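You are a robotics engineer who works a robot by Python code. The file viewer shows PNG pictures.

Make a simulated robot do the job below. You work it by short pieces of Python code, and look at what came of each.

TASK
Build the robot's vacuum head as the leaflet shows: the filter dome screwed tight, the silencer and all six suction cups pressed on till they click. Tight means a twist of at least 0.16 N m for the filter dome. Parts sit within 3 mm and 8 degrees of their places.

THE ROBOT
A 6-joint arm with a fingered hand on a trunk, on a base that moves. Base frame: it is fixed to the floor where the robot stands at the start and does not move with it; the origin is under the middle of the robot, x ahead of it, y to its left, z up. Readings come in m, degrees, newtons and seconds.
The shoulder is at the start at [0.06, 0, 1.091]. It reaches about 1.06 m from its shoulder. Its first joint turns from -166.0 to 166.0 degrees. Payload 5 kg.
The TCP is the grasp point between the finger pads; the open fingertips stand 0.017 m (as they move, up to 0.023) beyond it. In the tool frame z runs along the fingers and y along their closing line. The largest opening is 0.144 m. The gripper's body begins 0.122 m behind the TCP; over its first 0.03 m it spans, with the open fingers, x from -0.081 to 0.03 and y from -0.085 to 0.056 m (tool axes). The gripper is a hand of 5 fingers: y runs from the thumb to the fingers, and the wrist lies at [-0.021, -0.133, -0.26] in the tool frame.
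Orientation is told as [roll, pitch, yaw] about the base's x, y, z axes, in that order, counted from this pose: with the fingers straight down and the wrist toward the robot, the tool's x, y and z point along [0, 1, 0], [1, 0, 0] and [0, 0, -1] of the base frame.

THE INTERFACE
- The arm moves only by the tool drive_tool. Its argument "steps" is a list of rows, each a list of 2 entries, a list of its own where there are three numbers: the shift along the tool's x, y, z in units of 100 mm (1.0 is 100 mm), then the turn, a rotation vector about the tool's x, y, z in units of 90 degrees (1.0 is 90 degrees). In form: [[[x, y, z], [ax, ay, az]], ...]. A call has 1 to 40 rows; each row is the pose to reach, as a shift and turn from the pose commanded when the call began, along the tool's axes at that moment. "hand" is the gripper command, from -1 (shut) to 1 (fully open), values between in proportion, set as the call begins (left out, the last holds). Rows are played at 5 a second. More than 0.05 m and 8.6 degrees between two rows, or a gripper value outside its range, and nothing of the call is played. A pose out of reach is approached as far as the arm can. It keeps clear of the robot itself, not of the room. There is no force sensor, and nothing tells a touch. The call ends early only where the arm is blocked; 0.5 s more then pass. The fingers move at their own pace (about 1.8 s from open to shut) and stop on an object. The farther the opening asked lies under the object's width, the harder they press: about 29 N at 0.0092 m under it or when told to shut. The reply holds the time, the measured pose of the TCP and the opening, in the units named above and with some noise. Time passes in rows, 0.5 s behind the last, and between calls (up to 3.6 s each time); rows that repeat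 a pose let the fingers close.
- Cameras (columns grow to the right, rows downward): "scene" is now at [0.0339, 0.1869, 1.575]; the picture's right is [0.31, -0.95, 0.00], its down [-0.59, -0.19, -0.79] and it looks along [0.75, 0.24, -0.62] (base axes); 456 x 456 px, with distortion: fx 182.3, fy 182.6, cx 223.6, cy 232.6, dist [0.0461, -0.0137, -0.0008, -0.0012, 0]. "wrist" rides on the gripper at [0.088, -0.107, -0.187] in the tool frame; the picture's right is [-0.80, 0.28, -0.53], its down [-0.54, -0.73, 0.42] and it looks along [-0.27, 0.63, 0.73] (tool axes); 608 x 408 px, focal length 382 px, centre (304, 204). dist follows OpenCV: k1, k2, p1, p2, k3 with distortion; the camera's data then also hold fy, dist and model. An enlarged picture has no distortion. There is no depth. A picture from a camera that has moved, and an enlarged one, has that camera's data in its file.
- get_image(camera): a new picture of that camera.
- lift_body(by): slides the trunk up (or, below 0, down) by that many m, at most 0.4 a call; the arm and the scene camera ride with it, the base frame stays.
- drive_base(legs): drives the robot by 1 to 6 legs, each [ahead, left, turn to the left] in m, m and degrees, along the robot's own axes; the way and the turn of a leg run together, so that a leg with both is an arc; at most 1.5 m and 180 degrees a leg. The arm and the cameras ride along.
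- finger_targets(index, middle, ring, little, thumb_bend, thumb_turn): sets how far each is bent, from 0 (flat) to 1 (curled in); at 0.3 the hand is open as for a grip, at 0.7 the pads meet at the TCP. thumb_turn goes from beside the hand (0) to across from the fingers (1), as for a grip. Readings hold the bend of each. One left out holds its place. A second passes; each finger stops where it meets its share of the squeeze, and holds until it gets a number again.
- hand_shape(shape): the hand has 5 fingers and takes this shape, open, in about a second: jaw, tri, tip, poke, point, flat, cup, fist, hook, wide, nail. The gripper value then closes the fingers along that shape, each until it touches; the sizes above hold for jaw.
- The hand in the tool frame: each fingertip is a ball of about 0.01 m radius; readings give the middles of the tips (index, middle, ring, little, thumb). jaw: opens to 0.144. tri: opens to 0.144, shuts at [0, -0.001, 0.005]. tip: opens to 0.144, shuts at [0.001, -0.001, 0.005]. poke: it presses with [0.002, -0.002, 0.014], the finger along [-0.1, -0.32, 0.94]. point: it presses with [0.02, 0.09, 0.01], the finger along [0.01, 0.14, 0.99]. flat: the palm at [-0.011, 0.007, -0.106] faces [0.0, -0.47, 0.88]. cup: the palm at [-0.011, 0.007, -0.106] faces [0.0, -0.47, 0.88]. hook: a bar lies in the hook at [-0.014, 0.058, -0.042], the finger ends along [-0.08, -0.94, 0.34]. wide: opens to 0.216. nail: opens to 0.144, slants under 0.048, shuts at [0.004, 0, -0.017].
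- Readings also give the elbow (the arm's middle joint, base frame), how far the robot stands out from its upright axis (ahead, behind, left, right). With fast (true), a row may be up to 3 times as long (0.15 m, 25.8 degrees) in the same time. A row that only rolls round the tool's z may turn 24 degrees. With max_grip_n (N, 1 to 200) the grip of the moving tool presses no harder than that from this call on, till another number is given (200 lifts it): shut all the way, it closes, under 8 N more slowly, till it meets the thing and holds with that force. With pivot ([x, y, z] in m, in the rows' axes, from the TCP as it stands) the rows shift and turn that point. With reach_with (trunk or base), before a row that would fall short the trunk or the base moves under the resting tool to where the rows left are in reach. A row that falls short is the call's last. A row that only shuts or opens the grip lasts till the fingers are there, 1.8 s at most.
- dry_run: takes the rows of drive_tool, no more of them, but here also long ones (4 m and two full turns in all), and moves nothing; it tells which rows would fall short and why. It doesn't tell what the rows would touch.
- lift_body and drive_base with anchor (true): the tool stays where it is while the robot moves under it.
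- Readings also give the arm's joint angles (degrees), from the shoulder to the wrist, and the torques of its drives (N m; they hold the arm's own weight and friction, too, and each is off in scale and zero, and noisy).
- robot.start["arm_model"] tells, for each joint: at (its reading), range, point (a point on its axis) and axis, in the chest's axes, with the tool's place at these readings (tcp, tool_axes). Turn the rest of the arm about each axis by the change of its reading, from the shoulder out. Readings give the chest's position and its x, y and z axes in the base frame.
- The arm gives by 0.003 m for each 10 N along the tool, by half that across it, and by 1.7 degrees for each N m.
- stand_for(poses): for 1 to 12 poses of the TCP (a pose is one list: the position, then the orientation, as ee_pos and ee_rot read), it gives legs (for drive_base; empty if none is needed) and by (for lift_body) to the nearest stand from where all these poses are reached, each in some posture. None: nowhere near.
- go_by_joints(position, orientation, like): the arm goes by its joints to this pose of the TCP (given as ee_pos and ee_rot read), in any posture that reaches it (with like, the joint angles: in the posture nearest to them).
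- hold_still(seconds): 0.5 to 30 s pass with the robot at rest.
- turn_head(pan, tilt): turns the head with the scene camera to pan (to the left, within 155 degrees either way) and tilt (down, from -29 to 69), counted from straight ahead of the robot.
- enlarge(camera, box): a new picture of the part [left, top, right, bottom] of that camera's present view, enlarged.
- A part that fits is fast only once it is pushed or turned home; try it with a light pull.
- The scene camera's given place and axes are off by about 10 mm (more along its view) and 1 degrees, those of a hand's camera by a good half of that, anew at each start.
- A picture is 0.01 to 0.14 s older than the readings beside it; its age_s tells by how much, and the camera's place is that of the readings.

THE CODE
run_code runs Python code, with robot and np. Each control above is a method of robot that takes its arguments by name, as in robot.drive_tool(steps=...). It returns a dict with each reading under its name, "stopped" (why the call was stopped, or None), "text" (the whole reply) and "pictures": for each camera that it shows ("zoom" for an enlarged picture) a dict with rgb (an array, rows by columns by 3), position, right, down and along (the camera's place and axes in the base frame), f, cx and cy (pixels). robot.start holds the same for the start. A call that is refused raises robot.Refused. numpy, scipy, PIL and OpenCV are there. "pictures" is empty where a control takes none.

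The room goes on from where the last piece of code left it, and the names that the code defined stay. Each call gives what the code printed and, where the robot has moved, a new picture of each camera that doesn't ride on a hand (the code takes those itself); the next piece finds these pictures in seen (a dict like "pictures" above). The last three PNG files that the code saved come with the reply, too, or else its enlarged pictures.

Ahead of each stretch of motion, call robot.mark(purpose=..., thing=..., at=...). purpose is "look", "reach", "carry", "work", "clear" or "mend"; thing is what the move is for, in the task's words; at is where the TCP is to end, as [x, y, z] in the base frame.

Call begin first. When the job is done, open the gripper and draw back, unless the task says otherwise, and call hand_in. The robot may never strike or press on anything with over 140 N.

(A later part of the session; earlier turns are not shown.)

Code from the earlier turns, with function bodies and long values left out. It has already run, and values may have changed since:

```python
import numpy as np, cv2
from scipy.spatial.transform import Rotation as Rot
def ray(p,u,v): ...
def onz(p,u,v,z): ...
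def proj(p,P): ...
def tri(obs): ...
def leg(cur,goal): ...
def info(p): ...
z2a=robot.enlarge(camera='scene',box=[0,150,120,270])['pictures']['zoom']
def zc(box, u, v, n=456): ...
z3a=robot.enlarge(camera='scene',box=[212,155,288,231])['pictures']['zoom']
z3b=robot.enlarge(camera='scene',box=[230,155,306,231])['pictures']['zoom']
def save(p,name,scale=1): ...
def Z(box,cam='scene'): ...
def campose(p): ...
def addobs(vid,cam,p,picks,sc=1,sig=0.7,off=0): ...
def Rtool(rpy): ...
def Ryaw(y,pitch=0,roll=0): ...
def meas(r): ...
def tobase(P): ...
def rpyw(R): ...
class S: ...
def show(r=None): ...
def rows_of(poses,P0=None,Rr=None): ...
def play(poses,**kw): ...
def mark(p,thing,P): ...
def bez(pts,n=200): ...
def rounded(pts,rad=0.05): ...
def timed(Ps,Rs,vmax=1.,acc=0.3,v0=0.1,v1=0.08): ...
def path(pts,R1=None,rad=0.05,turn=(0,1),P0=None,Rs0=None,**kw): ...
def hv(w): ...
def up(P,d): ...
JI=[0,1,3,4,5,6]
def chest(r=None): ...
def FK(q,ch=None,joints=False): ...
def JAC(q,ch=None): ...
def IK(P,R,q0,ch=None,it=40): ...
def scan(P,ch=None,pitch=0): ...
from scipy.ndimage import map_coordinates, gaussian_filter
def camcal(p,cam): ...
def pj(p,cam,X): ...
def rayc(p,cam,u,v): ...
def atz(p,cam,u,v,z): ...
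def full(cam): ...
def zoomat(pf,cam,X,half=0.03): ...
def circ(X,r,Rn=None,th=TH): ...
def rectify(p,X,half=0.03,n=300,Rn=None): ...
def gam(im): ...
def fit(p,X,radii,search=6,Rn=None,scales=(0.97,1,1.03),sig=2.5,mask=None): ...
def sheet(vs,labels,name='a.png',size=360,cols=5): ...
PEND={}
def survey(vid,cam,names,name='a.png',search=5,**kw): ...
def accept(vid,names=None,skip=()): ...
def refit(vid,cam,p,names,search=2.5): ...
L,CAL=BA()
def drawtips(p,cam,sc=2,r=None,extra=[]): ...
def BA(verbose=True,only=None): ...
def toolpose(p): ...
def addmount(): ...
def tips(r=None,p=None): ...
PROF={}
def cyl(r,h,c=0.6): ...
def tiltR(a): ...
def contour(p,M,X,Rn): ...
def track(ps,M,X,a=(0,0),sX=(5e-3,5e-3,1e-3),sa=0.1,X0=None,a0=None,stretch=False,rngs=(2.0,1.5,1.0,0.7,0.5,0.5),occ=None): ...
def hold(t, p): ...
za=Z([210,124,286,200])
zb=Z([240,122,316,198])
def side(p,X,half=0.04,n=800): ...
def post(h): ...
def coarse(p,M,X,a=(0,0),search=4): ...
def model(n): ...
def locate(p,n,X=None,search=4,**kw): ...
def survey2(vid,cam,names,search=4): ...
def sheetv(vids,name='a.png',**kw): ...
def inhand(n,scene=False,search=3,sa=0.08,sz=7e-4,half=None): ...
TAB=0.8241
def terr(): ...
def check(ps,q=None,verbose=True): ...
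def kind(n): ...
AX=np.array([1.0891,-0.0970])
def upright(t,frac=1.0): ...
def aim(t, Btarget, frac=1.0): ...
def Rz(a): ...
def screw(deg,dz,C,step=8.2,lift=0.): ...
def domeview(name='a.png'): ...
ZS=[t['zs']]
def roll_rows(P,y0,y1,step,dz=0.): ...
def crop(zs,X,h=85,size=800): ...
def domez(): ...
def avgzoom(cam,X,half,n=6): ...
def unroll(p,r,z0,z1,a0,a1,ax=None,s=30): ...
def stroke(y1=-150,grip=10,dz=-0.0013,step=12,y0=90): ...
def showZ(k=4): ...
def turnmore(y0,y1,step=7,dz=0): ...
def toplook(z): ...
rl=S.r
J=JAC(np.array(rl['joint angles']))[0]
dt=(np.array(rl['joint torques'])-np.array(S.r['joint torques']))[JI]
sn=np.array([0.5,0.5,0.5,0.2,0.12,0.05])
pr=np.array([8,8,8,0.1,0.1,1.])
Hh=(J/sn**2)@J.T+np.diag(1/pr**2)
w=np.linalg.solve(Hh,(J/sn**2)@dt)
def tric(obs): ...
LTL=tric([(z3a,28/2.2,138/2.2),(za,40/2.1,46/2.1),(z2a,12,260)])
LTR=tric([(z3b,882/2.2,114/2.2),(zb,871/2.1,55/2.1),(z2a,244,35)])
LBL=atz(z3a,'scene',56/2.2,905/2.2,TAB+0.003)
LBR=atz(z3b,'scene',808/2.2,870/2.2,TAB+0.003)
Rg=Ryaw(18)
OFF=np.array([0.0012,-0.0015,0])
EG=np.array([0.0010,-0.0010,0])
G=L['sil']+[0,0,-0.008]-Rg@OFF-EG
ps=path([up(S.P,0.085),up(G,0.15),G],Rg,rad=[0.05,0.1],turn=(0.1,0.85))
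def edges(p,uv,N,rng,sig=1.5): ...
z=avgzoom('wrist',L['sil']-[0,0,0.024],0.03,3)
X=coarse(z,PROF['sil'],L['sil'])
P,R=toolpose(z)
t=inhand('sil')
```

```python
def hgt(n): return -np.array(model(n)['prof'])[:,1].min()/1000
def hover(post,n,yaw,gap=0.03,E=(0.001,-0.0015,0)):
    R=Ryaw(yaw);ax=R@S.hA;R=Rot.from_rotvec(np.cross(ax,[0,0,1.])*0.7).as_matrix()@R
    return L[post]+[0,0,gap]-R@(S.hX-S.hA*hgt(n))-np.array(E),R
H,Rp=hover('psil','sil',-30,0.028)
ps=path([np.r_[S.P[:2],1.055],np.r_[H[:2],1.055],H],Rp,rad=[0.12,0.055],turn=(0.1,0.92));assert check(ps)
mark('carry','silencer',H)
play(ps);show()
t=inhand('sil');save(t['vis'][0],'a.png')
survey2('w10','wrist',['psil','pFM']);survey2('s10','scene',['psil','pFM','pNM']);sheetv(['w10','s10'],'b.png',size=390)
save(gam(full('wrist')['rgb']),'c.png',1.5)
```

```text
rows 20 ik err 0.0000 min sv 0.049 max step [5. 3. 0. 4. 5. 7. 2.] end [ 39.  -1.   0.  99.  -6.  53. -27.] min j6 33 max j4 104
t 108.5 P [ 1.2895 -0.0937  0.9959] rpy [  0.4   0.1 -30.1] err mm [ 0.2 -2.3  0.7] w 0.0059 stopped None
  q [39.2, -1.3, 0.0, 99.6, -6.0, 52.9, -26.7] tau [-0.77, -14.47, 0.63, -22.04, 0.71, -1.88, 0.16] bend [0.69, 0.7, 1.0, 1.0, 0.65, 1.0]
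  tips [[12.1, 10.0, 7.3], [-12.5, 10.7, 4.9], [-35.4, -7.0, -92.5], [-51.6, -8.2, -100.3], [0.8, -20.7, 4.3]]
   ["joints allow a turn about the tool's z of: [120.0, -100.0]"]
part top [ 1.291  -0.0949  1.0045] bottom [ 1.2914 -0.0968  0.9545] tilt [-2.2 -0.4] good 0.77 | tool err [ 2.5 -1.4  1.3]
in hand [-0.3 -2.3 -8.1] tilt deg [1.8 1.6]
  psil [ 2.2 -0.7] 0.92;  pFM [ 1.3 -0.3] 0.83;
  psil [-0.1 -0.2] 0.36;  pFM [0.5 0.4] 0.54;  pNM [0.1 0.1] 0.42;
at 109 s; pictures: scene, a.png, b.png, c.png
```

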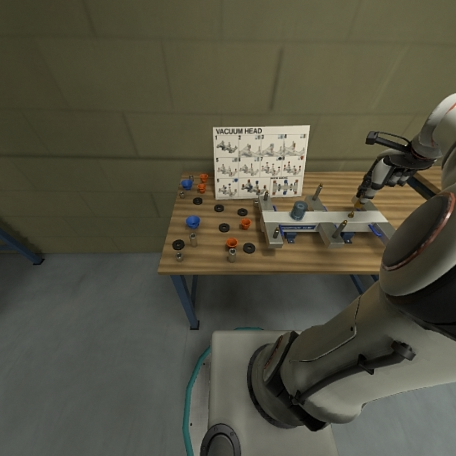

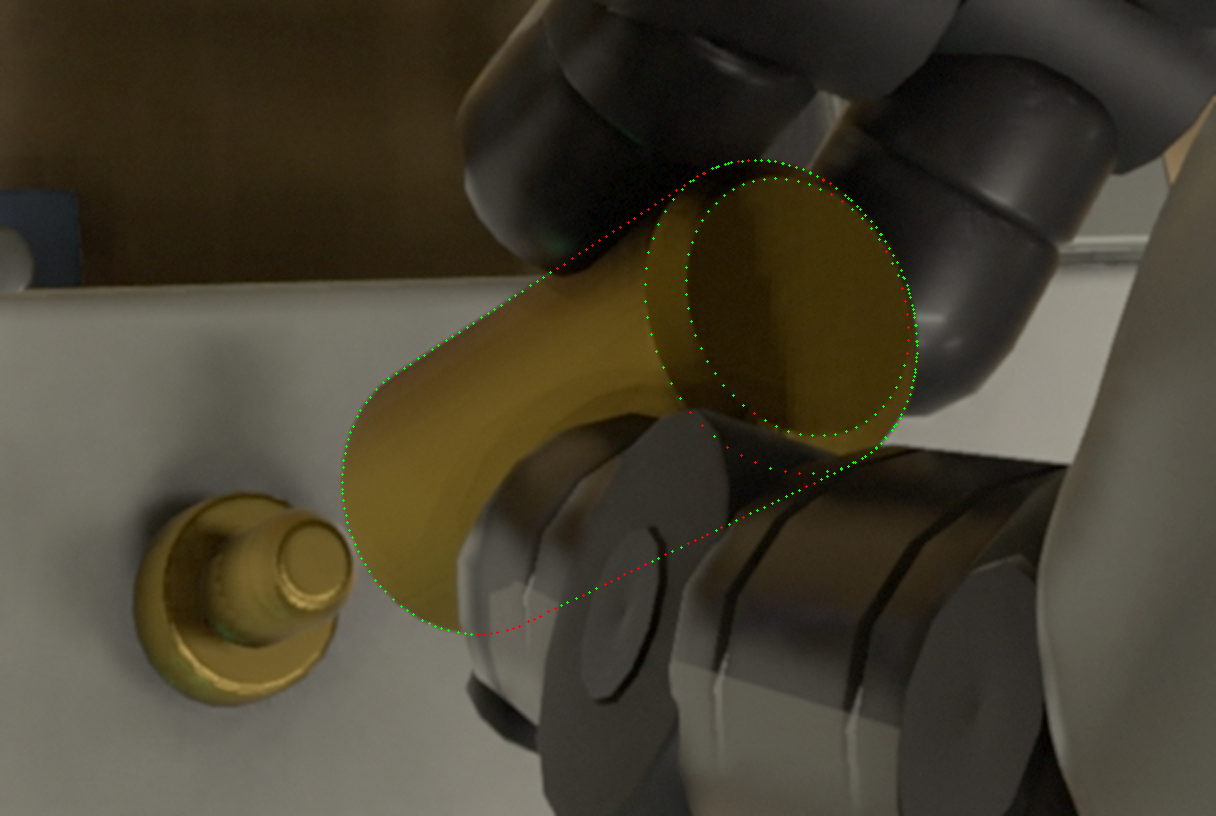

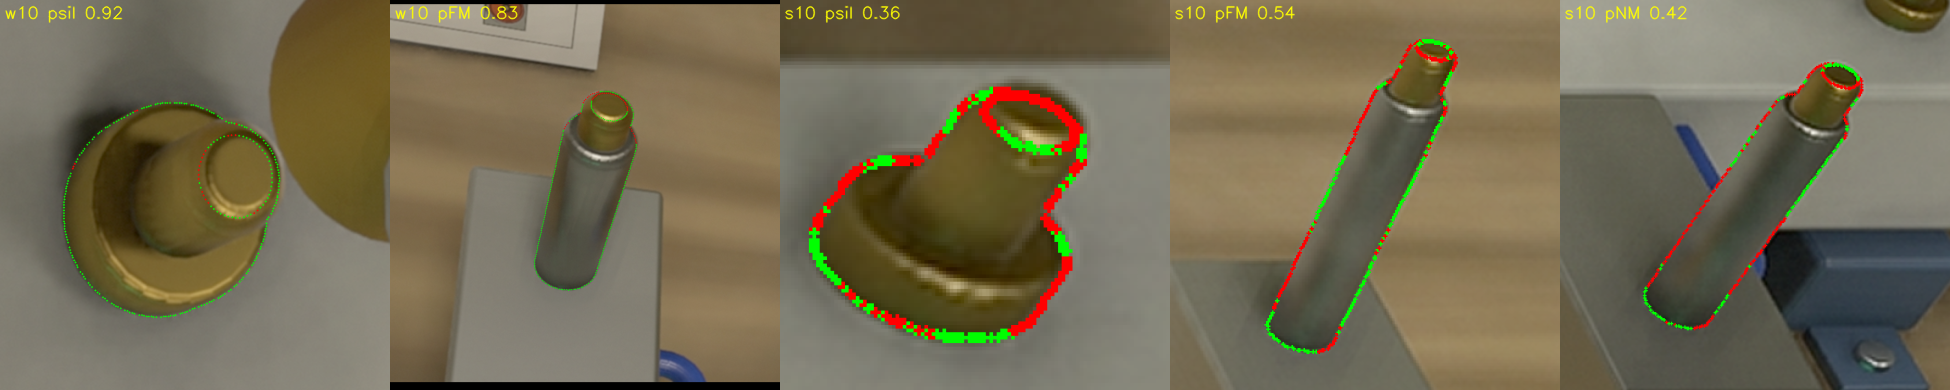

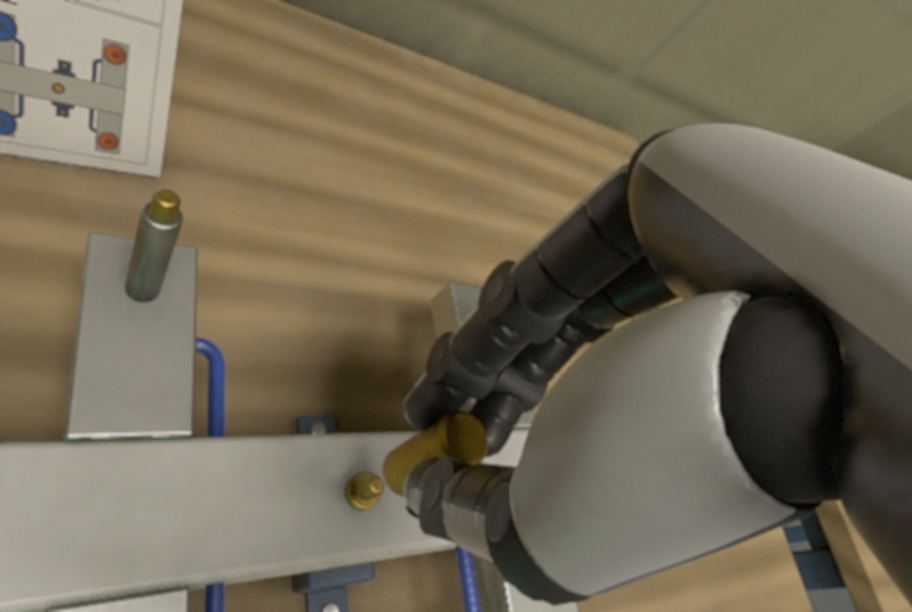

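```python
def cropat(im,p,X,mm,size,sc=2):
    R,c=camcal(p,p['cam']);k=p['f']/((X-c)@R[:,2]);u,v=(pj(p,p['cam'],X)[0]+.5)*sc;h=int(sc*k*mm/1000)
    im=cv2.copyMakeBorder(im,h+600,h+600,h+600,h+600,cv2.BORDER_CONSTANT);u=int(u)+h+600;v=int(v)+h+600
    return cv2.resize(im[v-h:v+h,u-h:u+h],(size,size),interpolation=cv2.INTER_AREA)
def relative(n,post,vid=None,pm=None,scene=True,name='a.png',sa=0.08):
    t=inhand(n,sa=sa);hh=hgt(n);pm=pm or post;M=model(pm)
    zw=zoomat(full('wrist'),'wrist',L[post]-[0,0,min(hgt(pm),0.045)/2],0.027);fw=locate(zw,pm,L[post])
    rw=(t['B']-fw['X']);o,_=camcal(zw,'wrist')[1],0;d=L[post]-o;gw=d[:2]/d[2]
    rows=[np.c_[np.eye(2),-gw]/0.25,np.array([[0,0,1/1.0]])];rhs=[rw[:2]*1000/0.25,[0]];ims=[cropat(t['vis'][0],t['z'],t['X']-[0,0,hh/2],max(32,hh*650),490),cropat(fw['big'],zw,L[post]-[0,0,0.012],25,490)]
    if scene:
        zs=zoomat(full('scene'),'scene',L[post]+[0,0,0.02],0.05);fs=locate(zs,pm,L[post],search=3)
        X0=t['X']+(fs['X']-fw['X']);X1=coarse(zs,model(n),X0,t['a'],2.5)
        ts=track(zs,model(n),X1,t['a'],sX=(3e-3,3e-3,1e-5),sa=1e-5,rngs=(1,0.7));rs=ts['X']-t['Rn'][:,2]*hh-fs['X']
        d=L[post]-camcal(zs,'scene')[1];gs=d[:2]/d[2]
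        u=gs/np.linalg.norm(gs);Wt=np.array([u/1.0,[-u[1]/0.4,u[0]/0.4]])
        rows.append(Wt@np.c_[np.eye(2),-gs]);rhs.append(Wt@rs[:2]*1000);print('scene rel',np.round(rs*1000,1))
        ims+=[cropat(ts['vis'][0],zs,L[post]+[0,0,0.03],50,490),cropat(fs['big'],zs,L[post]-[0,0,0.012],25,490)]
        if vid: PEND['s'+vid]={post:fs}
    x=np.linalg.lstsq(np.vstack(rows),np.concatenate(rhs),rcond=None)[0]/1000
    rel=np.r_[x[:2],rw[2]+x[2]];print('wrist rel',np.round(rw*1000,1),'post seen off by',np.round(fw['d'][:2]*1000,1),'good %.2f'%fw['good'],'=> rel',np.round(rel*1000,1))
    if vid: PEND['w'+vid]={post:fw}
    save(np.hstack(ims),name);t['rel']=rel;t['post']=t['B']-rel;return t
accept('w10');accept('s10')
t=relative('sil','psil')
```

```text
part top [ 1.2911 -0.0948  1.0044] bottom [ 1.2914 -0.0967  0.9544] tilt [-2.2 -0.3] good 0.73 | tool err [ 2.5 -1.4  1.3]
in hand [-0.4 -2.2 -7.9] tilt deg [1.8 1.7]
scene rel [-0.4 -1.4 29. ]
wrist rel [ 0.6  0.  29. ] post seen off by [ 2.1 -0.7] good 0.90 => rel [ 1.   0.1 28.1]
at 109 s; pictures: a.png
```

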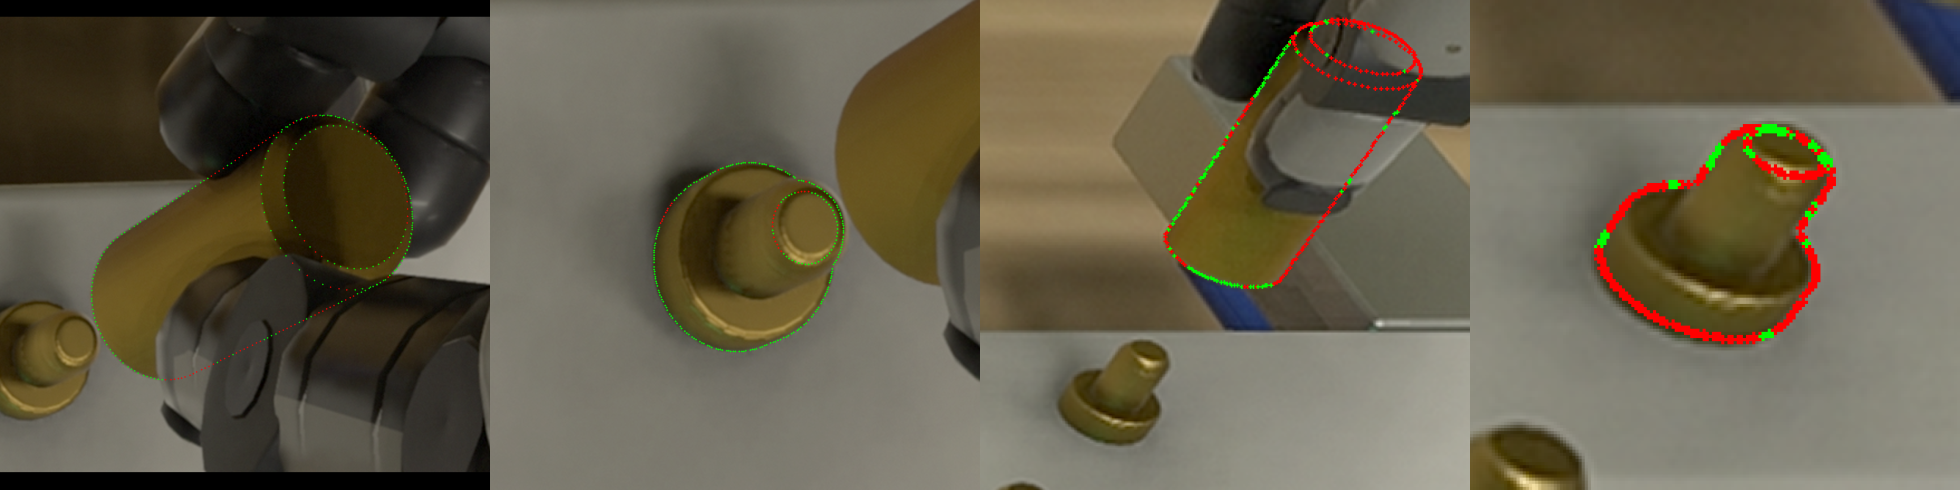

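```python
def insert(t,depth,frac=0.85,vin=0.1,lead=0.003,**kw):
    G0,Rn=aim(t,t['post']+[0,0,lead],frac);G1=G0-[0,0,lead+depth]
    gap=S.P[2]-G0[2]
    ps=path([np.r_[G0[:2],S.P[2]-0.45*gap],G0],Rn,rad=0.01,turn=(0,0.5),vmax=0.3,v1=vin)
    ps+=path([G1],P0=G0,Rs0=Rn,vmax=vin,v0=vin,v1=min(vin,0.06))
    assert check(ps,verbose=False);play(ps,**kw);return G1
def force(r,r0):
    J=JAC(np.array(r['joint angles']))[0];dt=(np.array(r['joint torques'])-np.array(r0['joint torques']))[JI]
    sn=np.array([0.5,0.7,0.7,0.2,0.12,0.05]);pr=np.array([10,10,30,0.1,0.1,0.1])
    return np.linalg.solve((J/sn**2)@J.T+np.diag(1/pr**2),(J/sn**2)@dt)[:3]
t['post']=t['B']-[0.0008,0.00005,0.0285];POST=t['post'].copy();r0=S.r
mark('work','silencer',S.P-[0,0,0.0405])
insert(t,0.012);show();print('force',force(S.r,r0))
def seatview(n,post,name='a.png'):
    t=inhand(n);print('bottom rel. to post top',np.round((t['B']-POST)*1000,1))
    zs=avgzoom('scene',L[post]+[0,0,0.0],0.05,3);t['zs']=zs
    save(np.hstack([cropat(t['vis'][0],t['z'],t['X']-[0,0,hgt(n)*0.6],max(34,hgt(n)*700),800),cropat(gam(zs['rgb']),zs,L[post],45,800,1)]),name);return t
t=seatview('sil','psil')
```

```text
t 110.2 P [ 1.2898 -0.0946  0.9555] rpy [  1.2  -1.3 -30.1] err mm [ 1.  -1.9  0.7] w 0.0058 stopped None
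  q [39.9, -1.6, 0.0, 105.9, -0.3, 44.6, -27.5] tau [-0.69, -13.27, 1.04, -20.85, 0.87, -1.66, 0.09] bend [0.7, 0.7, 1.0, 1.0, 0.65, 1.0]
  tips [[13.9, 7.6, 6.4], [-12.4, 11.0, 6.3], [-35.4, -7.0, -92.5], [-51.6, -8.2, -100.3], [0.8, -20.7, 4.3]]
   ["joints allow a turn about the tool's z of: [140.0, -100.0]"]
force [-0.2707  0.1481 -2.0507]
part top [ 1.2911 -0.0978  0.9652] bottom [ 1.2903 -0.0983  0.9152] tilt [-0.5  1. ] good 0.78 | tool err [ 3.  -2.6  2.4]
in hand [-0.6 -2.3 -8.1] tilt deg [0.5 2.3]
bottom rel. to post top [ -0.4  -1.5 -10.7]
at 110 s; pictures: scene, a.png
```

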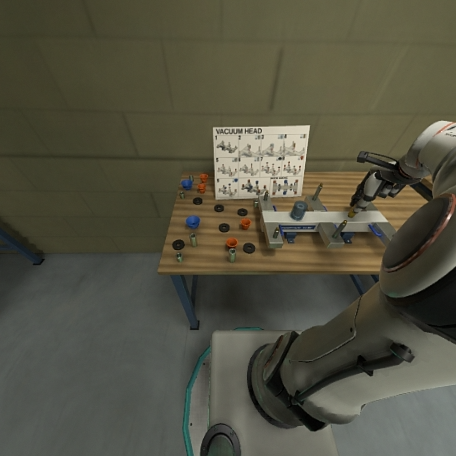

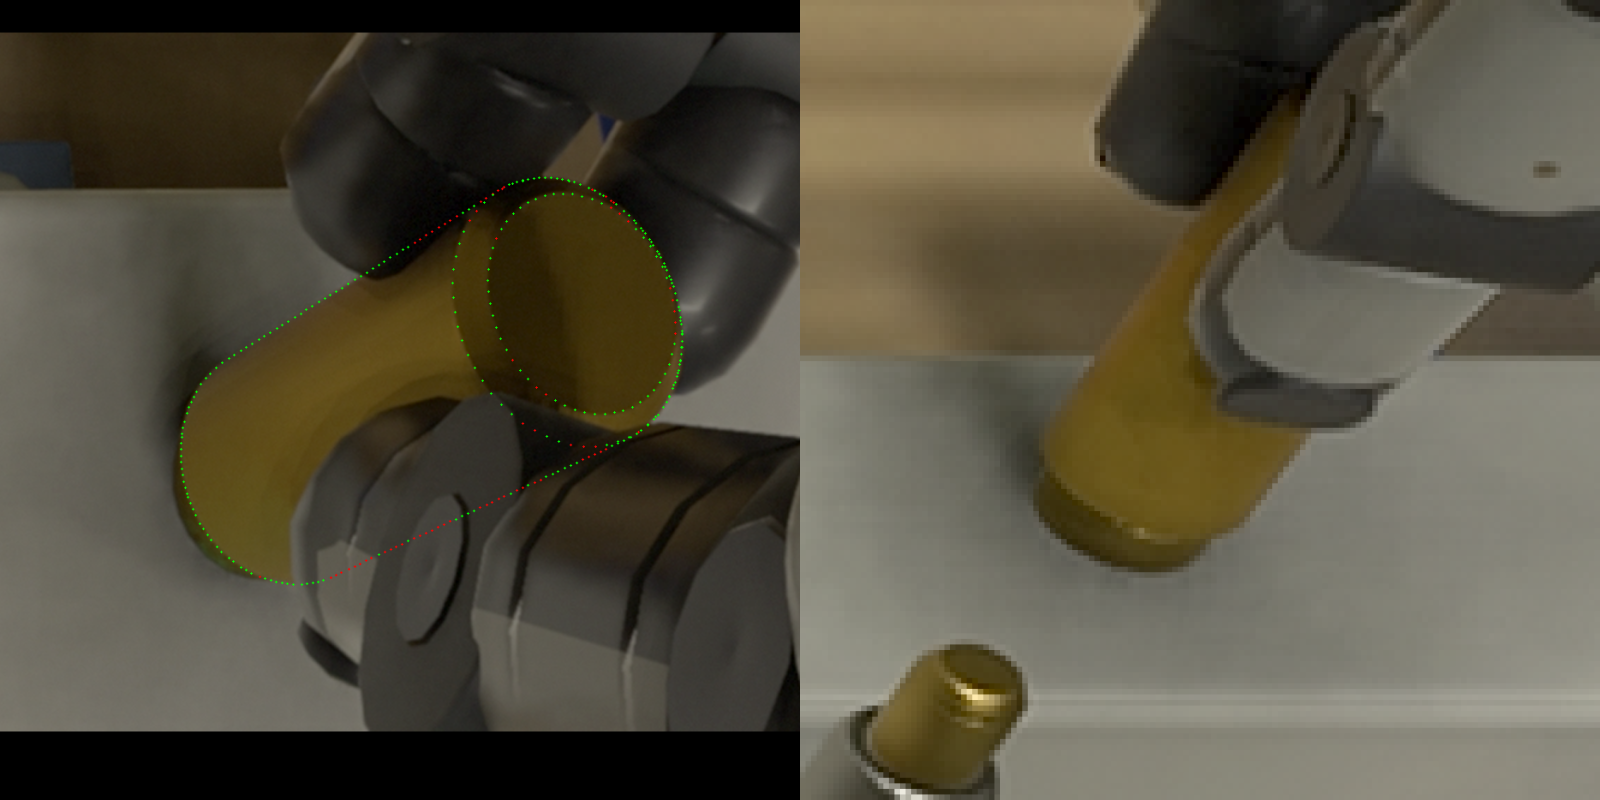

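```python
zs_a=t['zs'];PS=S.P.copy()
play(path([S.P-[0,0,0.006]],vmax=0.05,v0=0.04,v1=0.04));show();print('force',force(S.r,r0))
t=seatview('sil','psil')
save(np.hstack([unroll(q,0.011,0.900,0.930,-80,80,ax=L['psil'][:2]) for q in (zs_a,t['zs'])]),'b.png')
```

```text
t 110.9 P [ 1.2891 -0.0947  0.9541] rpy [  1.2  -1.6 -30.2] err mm [ 0.4 -2.   5.3] w 0.0059 stopped None
  q [39.9, -1.7, 0.0, 106.3, 0.0, 44.0, -27.4] tau [-2.53, -9.95, 0.51, -15.54, 0.53, -1.14, 0.13] bend [0.7, 0.7, 1.0, 1.0, 0.65, 1.0]
  tips [[13.9, 7.6, 6.4], [-13.7, 10.4, 5.1], [-35.4, -7.0, -92.5], [-51.6, -8.2, -100.3], [0.3, -20.0, 4.1]]
   ["joints allow a turn about the tool's z of: [140.0, -110.0]"]
force [-0.8951  2.4435 -9.9244]
part top [ 1.2913 -0.0973  0.9643] bottom [ 1.2914 -0.0974  0.9143] tilt [-0.1 -0. ] good 0.80 | tool err [ 3.4 -1.8  7.2]
in hand [-0.5 -2.5 -8.4] tilt deg [1.3 1.7]
bottom rel. to post top [  0.7  -0.6 -11.6]
at 111 s; pictures: scene, a.png, b.png
```

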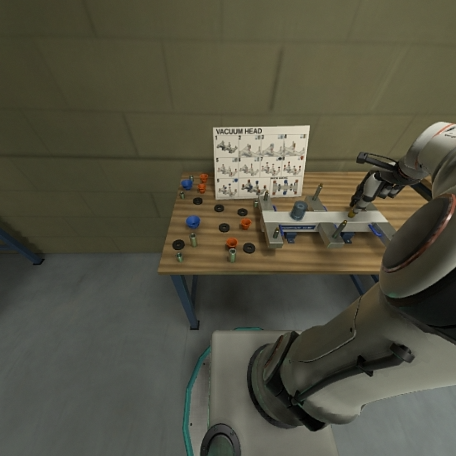

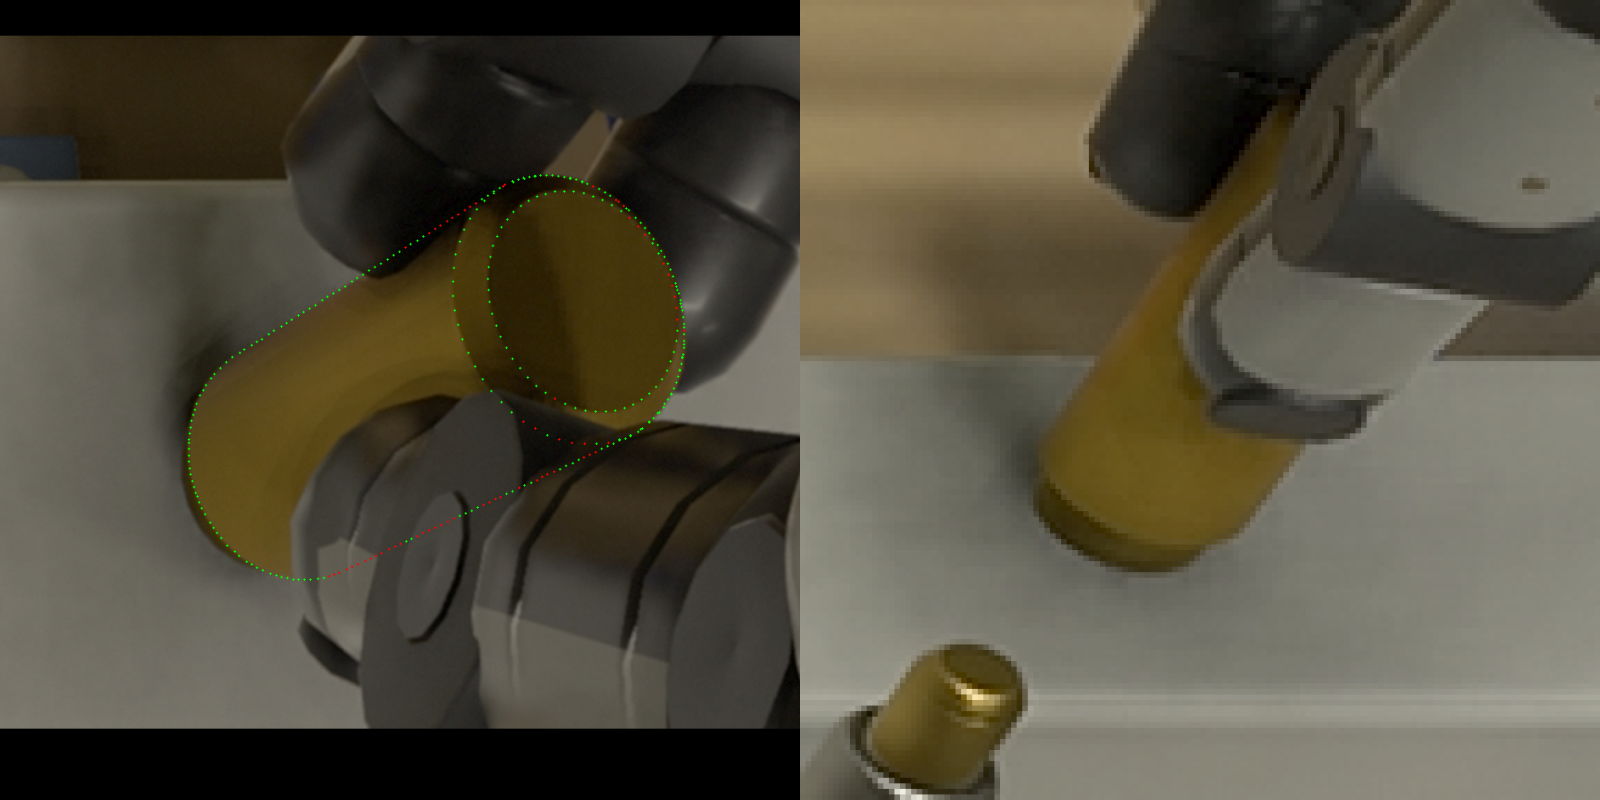

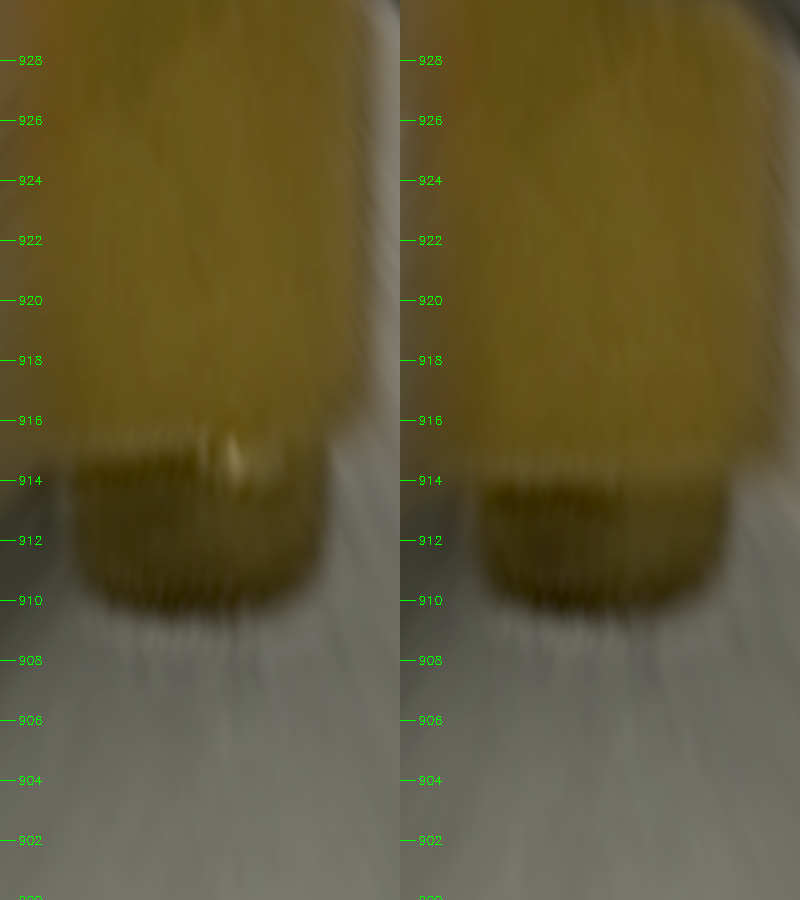

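```python
zs_b=t['zs']
play(path([S.P-[0,0,0.004]],vmax=0.05,v0=0.04,v1=0.04));show();print('force',force(S.r,r0))
t=seatview('sil','psil');zs_c=t['zs']
save(np.hstack([unroll(q,0.011,0.905,0.922,-80,80,ax=L['psil'][:2]) for q in (zs_a,zs_b,zs_c)]),'b.png')
```

```text
t 111.5 P [ 1.2891 -0.0945  0.9537] rpy [  1.2  -1.7 -30.2] err mm [ 0.3 -1.7  8.9] w 0.0059 stopped None
  q [39.9, -1.7, 0.0, 106.4, 0.1, 43.7, -27.3] tau [-1.36, -7.01, 0.52, -12.07, 0.16, -0.92, 0.06] bend [0.7, 0.7, 1.0, 1.0, 0.65, 1.0]
  tips [[13.9, 7.6, 6.4], [-13.1, 10.0, 5.7], [-35.4, -7.0, -92.5], [-51.6, -8.2, -100.3], [0.3, -20.0, 4.1]]
   ["joints allow a turn about the tool's z of: [140.0, -110.0]"]
force [  0.651    2.1974 -15.5832]
part top [ 1.2906 -0.0957  0.9633] bottom [ 1.2907 -0.0957  0.9132] tilt [-0. -0.] good 0.75 | tool err [ 2.5 -0.1  9.9]
in hand [-0.7 -2.5 -8.7] tilt deg [1.2 1.9]
bottom rel. to post top [  0.    1.  -12.7]
at 112 s; pictures: scene, a.png, b.png
```

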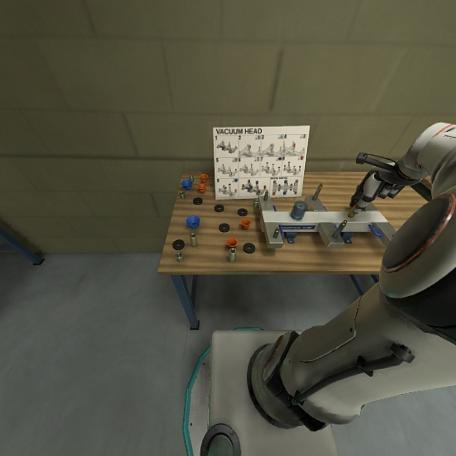

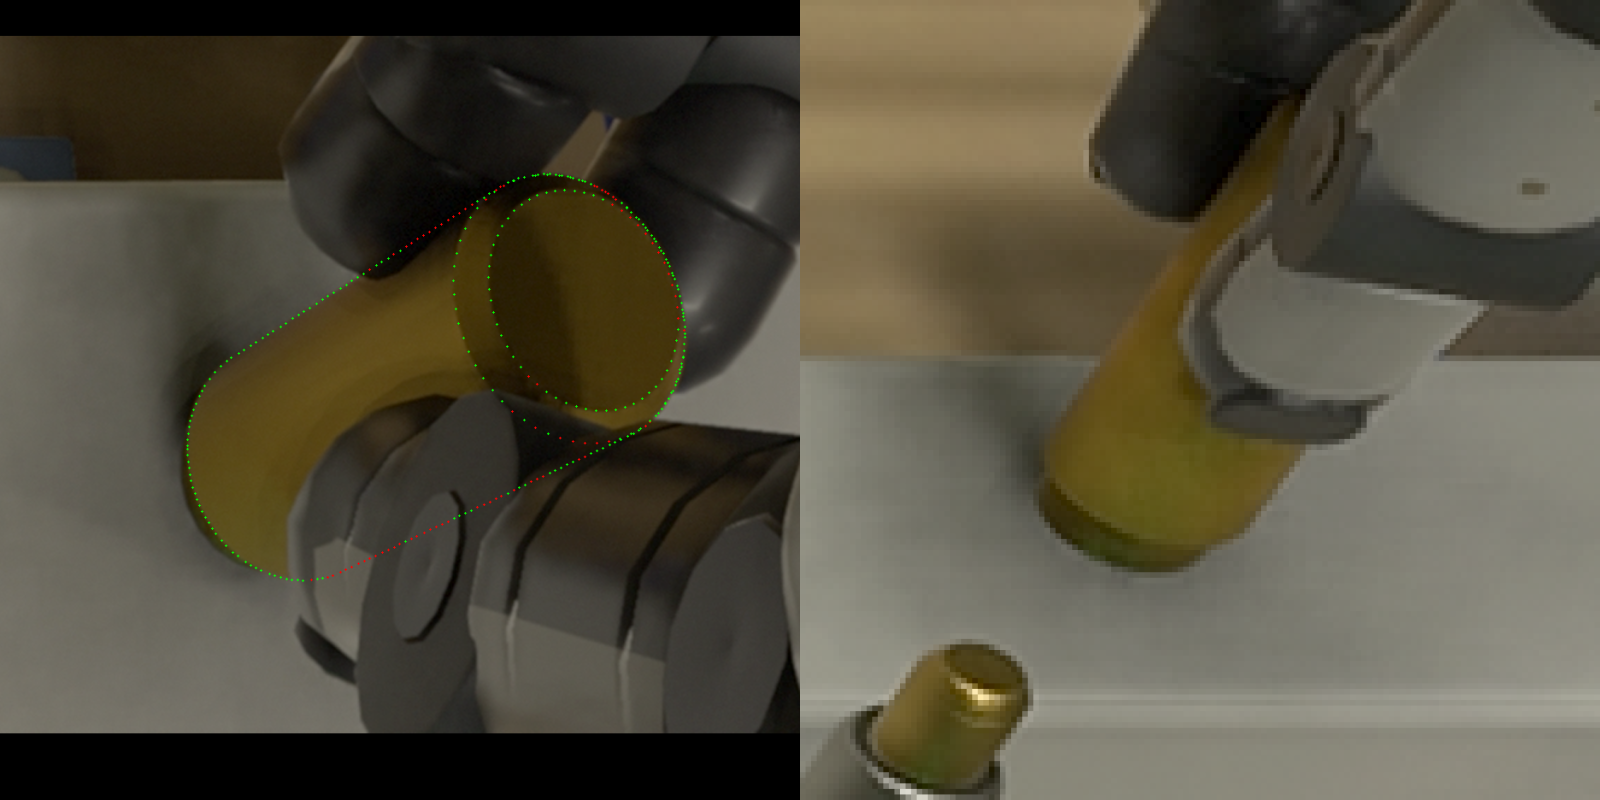

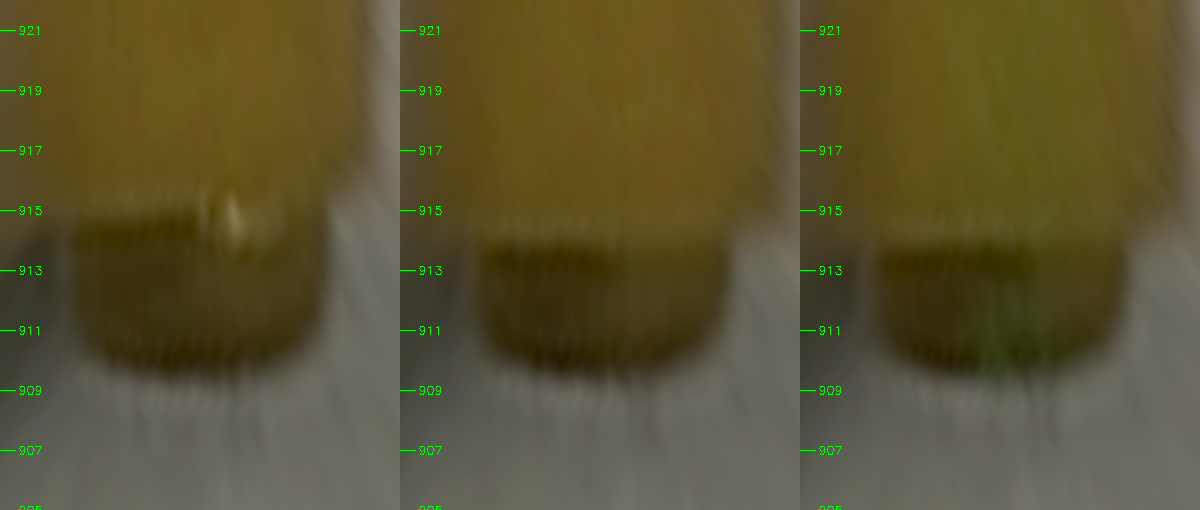

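```python
print(S.P,PS)
G=PS+[0,0,-0.0016+0.003]
play(path([G],vmax=0.1,v0=0.05,v1=0.04));show();print('force',force(S.r,r0))
t=seatview('sil','psil');zs_d=t['zs']
save(np.hstack([unroll(q,0.011,0.905,0.922,-80,80,ax=L['psil'][:2]) for q in (zs_a,zs_c,zs_d)]),'b.png')
```

```text
[ 1.2888 -0.0927  0.9448] [ 1.2888 -0.0927  0.9548]
t 112.3 P [ 1.289  -0.0946  0.9543] rpy [  1.2  -1.3 -30.3] err mm [ 0.2 -1.9 -1.9] w 0.0061 stopped None
  q [39.9, -1.7, 0.0, 106.1, -0.4, 44.5, -27.3] tau [-2.91, -15.01, 0.81, -22.34, 1.38, -1.53, 0.2] bend [0.7, 0.7, 1.0, 1.0, 0.65, 1.0]
  tips [[13.9, 7.6, 6.4], [-13.3, 11.2, 5.0], [-35.4, -7.0, -92.5], [-51.6, -8.2, -100.3], [0.3, -20.0, 4.1]]
   ["joints allow a turn about the tool's z of: [140.0, -100.0]"]
force [-2.8838  1.5301  0.8378]
part top [ 1.2887 -0.0967  0.9667] bottom [ 1.288  -0.0973  0.9167] tilt [-0.7  0.7] good 0.75 | tool err [ 1.1 -1.1  1.5]
in hand [-0.2 -2.9 -9.1] tilt deg [1.  2.4]
bottom rel. to post top [-2.6 -0.5 -9.2]
at 112 s; pictures: scene, a.png, b.png
```

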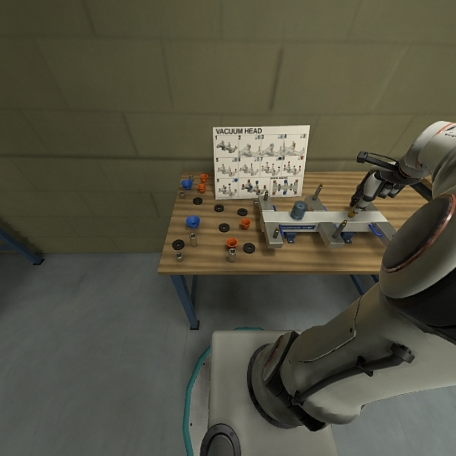

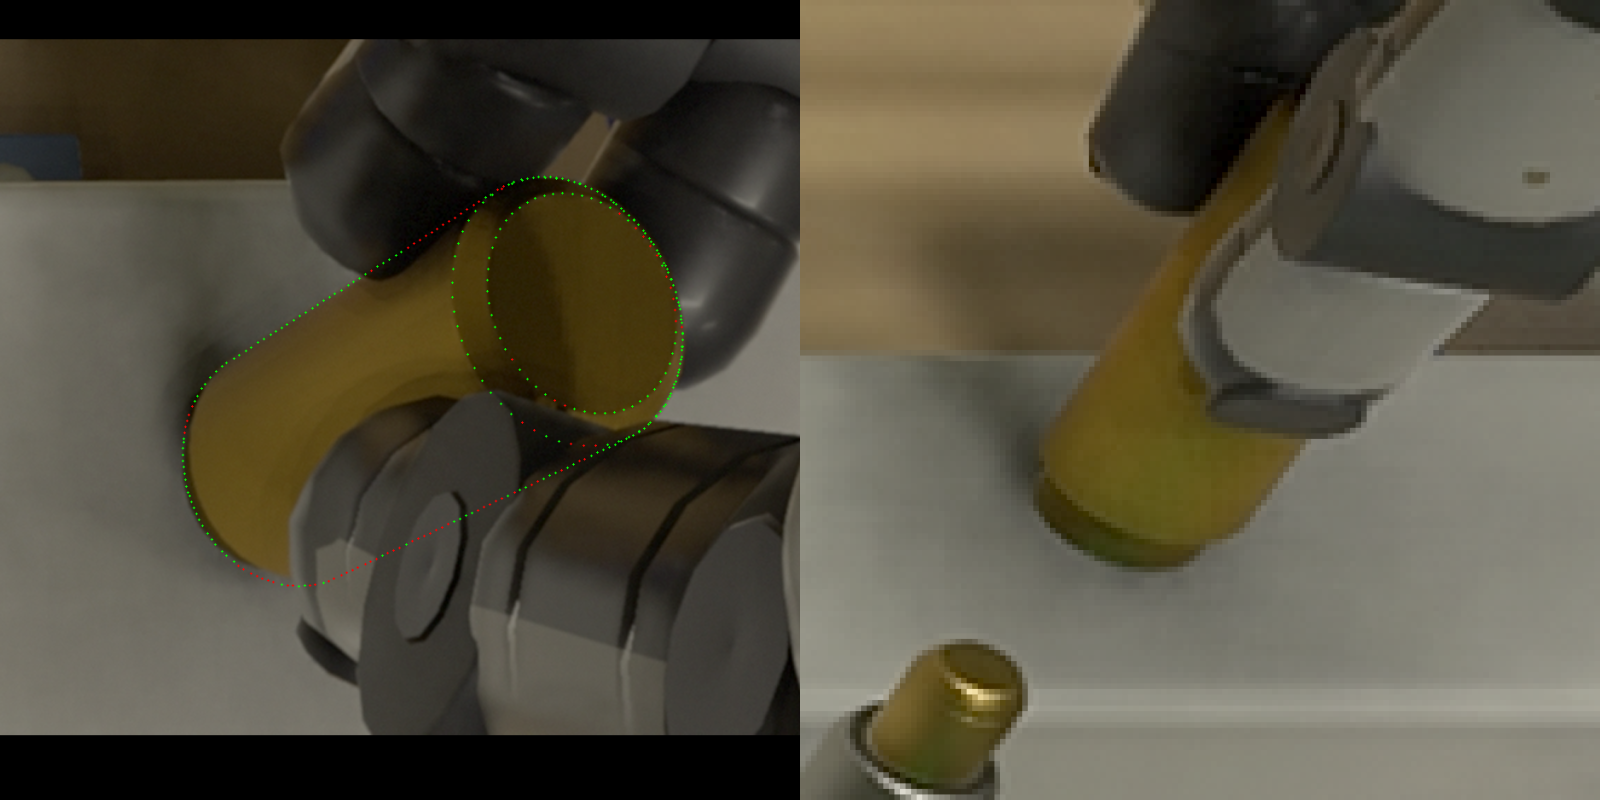

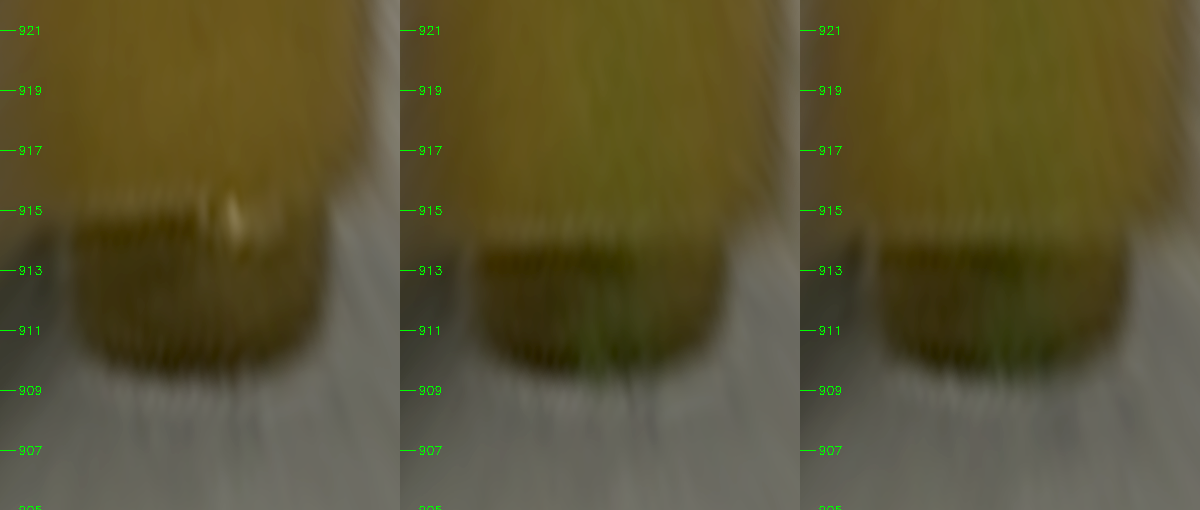

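```python
play([(S.P+[0,0,0.001],S.R),(S.P+[0,0,0.002],S.R)]);show();print('force',force(S.r,r0))
t=seatview('sil','psil');zs_e=t['zs']
save(np.hstack([unroll(q,0.011,0.905,0.922,-80,80,ax=L['psil'][:2]) for q in (zs_a,zs_c,zs_e)]),'b.png')
```

```text
t 112.9 P [ 1.2889 -0.0947  0.9545] rpy [  1.3  -1.1 -30.1] err mm [ 0.2 -2.  -3.7] w 0.006 stopped None
  q [39.9, -1.7, 0.0, 106.1, -0.4, 44.7, -27.3] tau [-2.53, -16.7, 0.47, -24.54, 1.63, -1.64, 0.24] bend [0.7, 0.7, 1.0, 1.0, 0.65, 1.0]
  tips [[13.9, 7.6, 6.4], [-13.3, 11.2, 5.0], [-35.4, -7.0, -92.5], [-51.6, -8.2, -100.3], [0.3, -20.0, 4.1]]
   ["joints allow a turn about the tool's z of: [140.0, -100.0]"]
force [-3.2833  0.7019  4.5058]
part top [ 1.2884 -0.0968  0.9671] bottom [ 1.2878 -0.0975  0.9171] tilt [-0.8  0.7] good 0.70 | tool err [ 1.1 -1.1 -0.3]
in hand [-0.  -3.1 -9.3] tilt deg [1.1 2.4]
bottom rel. to post top [-2.8 -0.7 -8.9]
at 113 s; pictures: scene, a.png, b.png
```

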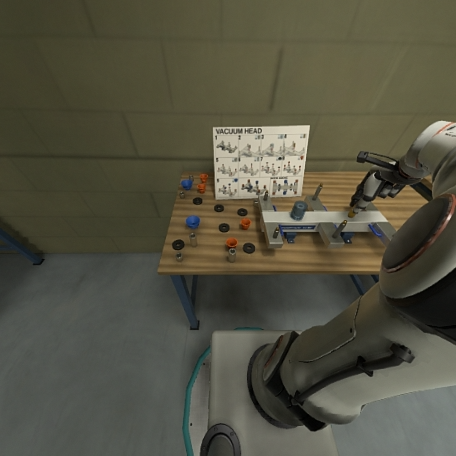

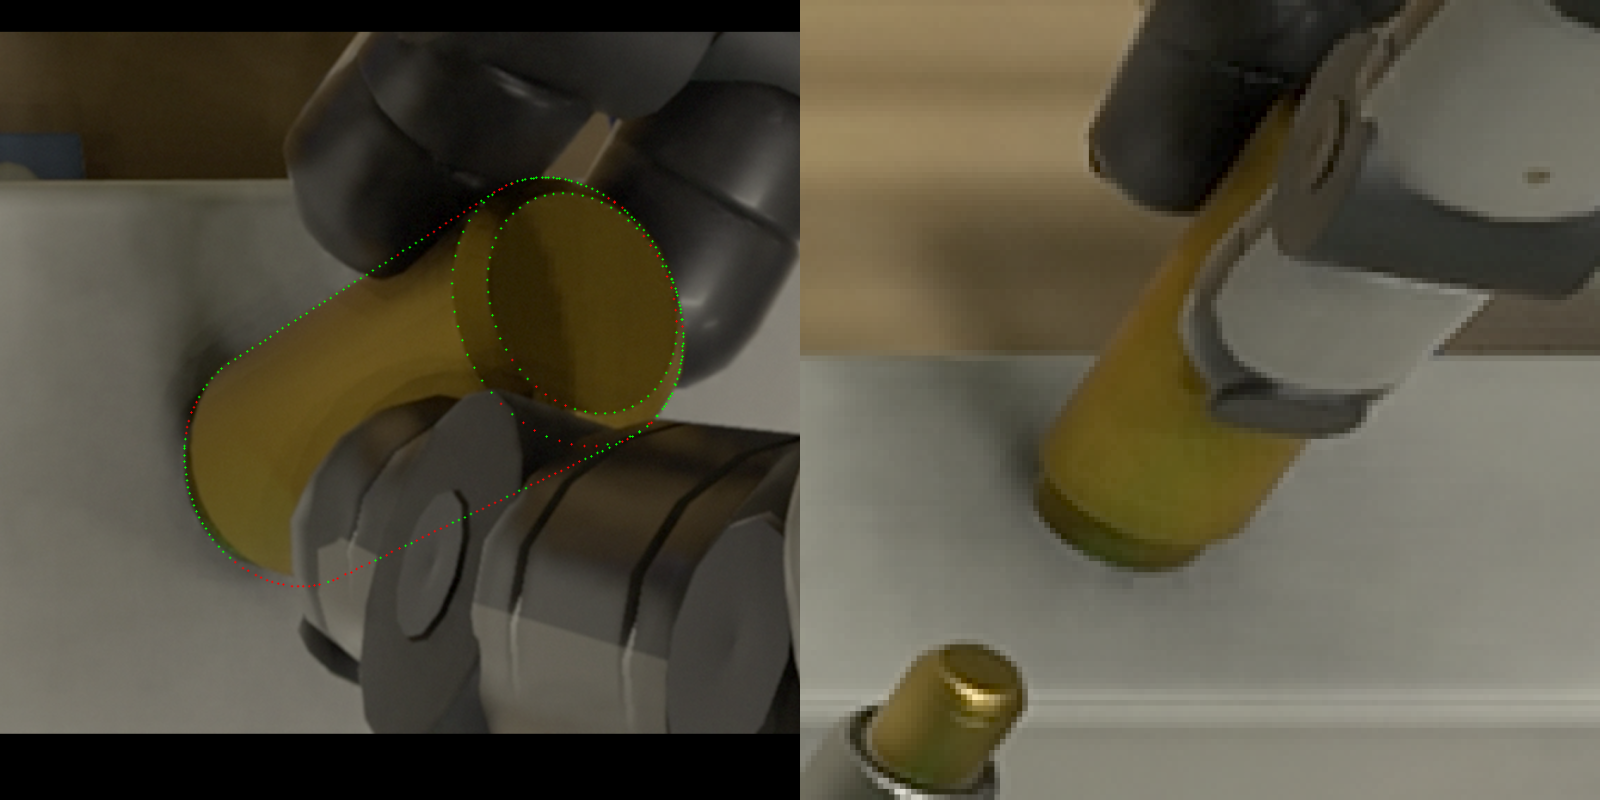

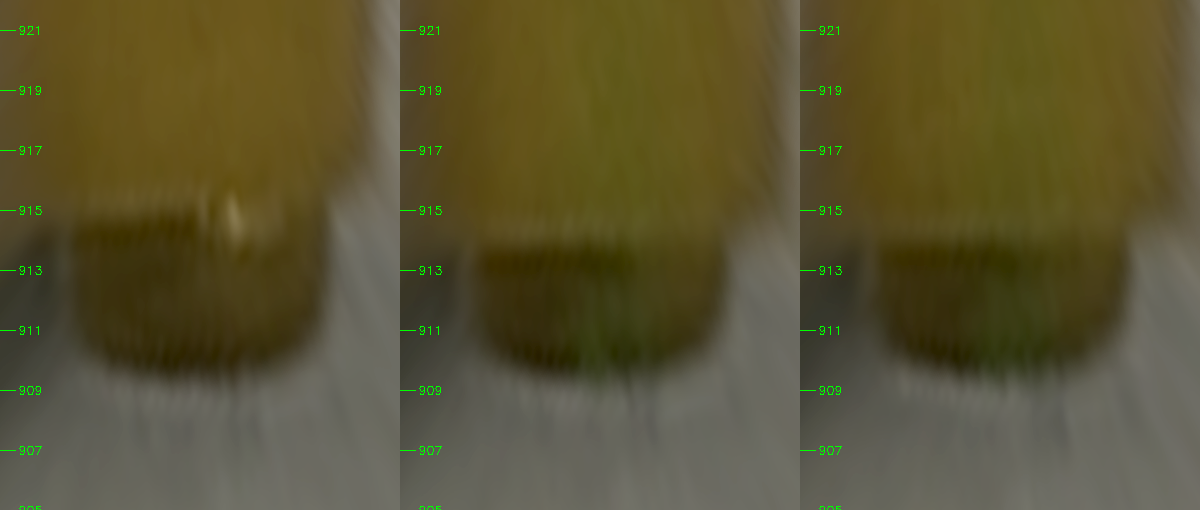

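```python
def planeview(p,P,R,x,size=900):
    half=0.1;Rn=np.stack([R[:,1],-R[:,2],R[:,0]],1);X=P+R@[x,0,-0.06]
    im=gam(rectify(p,X,half,size,Rn)).copy();k=size/2/half
    for y in range(-100,101,20):
        u=int(size/2+y/1000*k);cv2.line(im,(u,0),(u,size),(0,160,0),1);cv2.putText(im,str(y),(u+2,12),0,0.4,(0,255,0))
    for z in range(-160,41,20):
        v=int(size/2+(z+60)/1000*k);cv2.line(im,(0,v),(size,v),(0,160,0),1);cv2.putText(im,str(z),(2,v-2),0,0.4,(0,255,0))
    return im
Pa=np.array([1.0891,-0.0973,0.9605]);Pb=np.array([1.0891,-0.0980,0.9570])
save(np.hstack([planeview(ZS[2],Pa,Ryaw(90),0.012),planeview(ZS[-1],Pb,Ryaw(-92),-0.045)]),'a.png')
save(np.hstack([gam(ZS[2]['rgb']),gam(ZS[-1]['rgb'])]),'b.png',2)
```

```text
at 113 s; pictures: a.png, b.png
```

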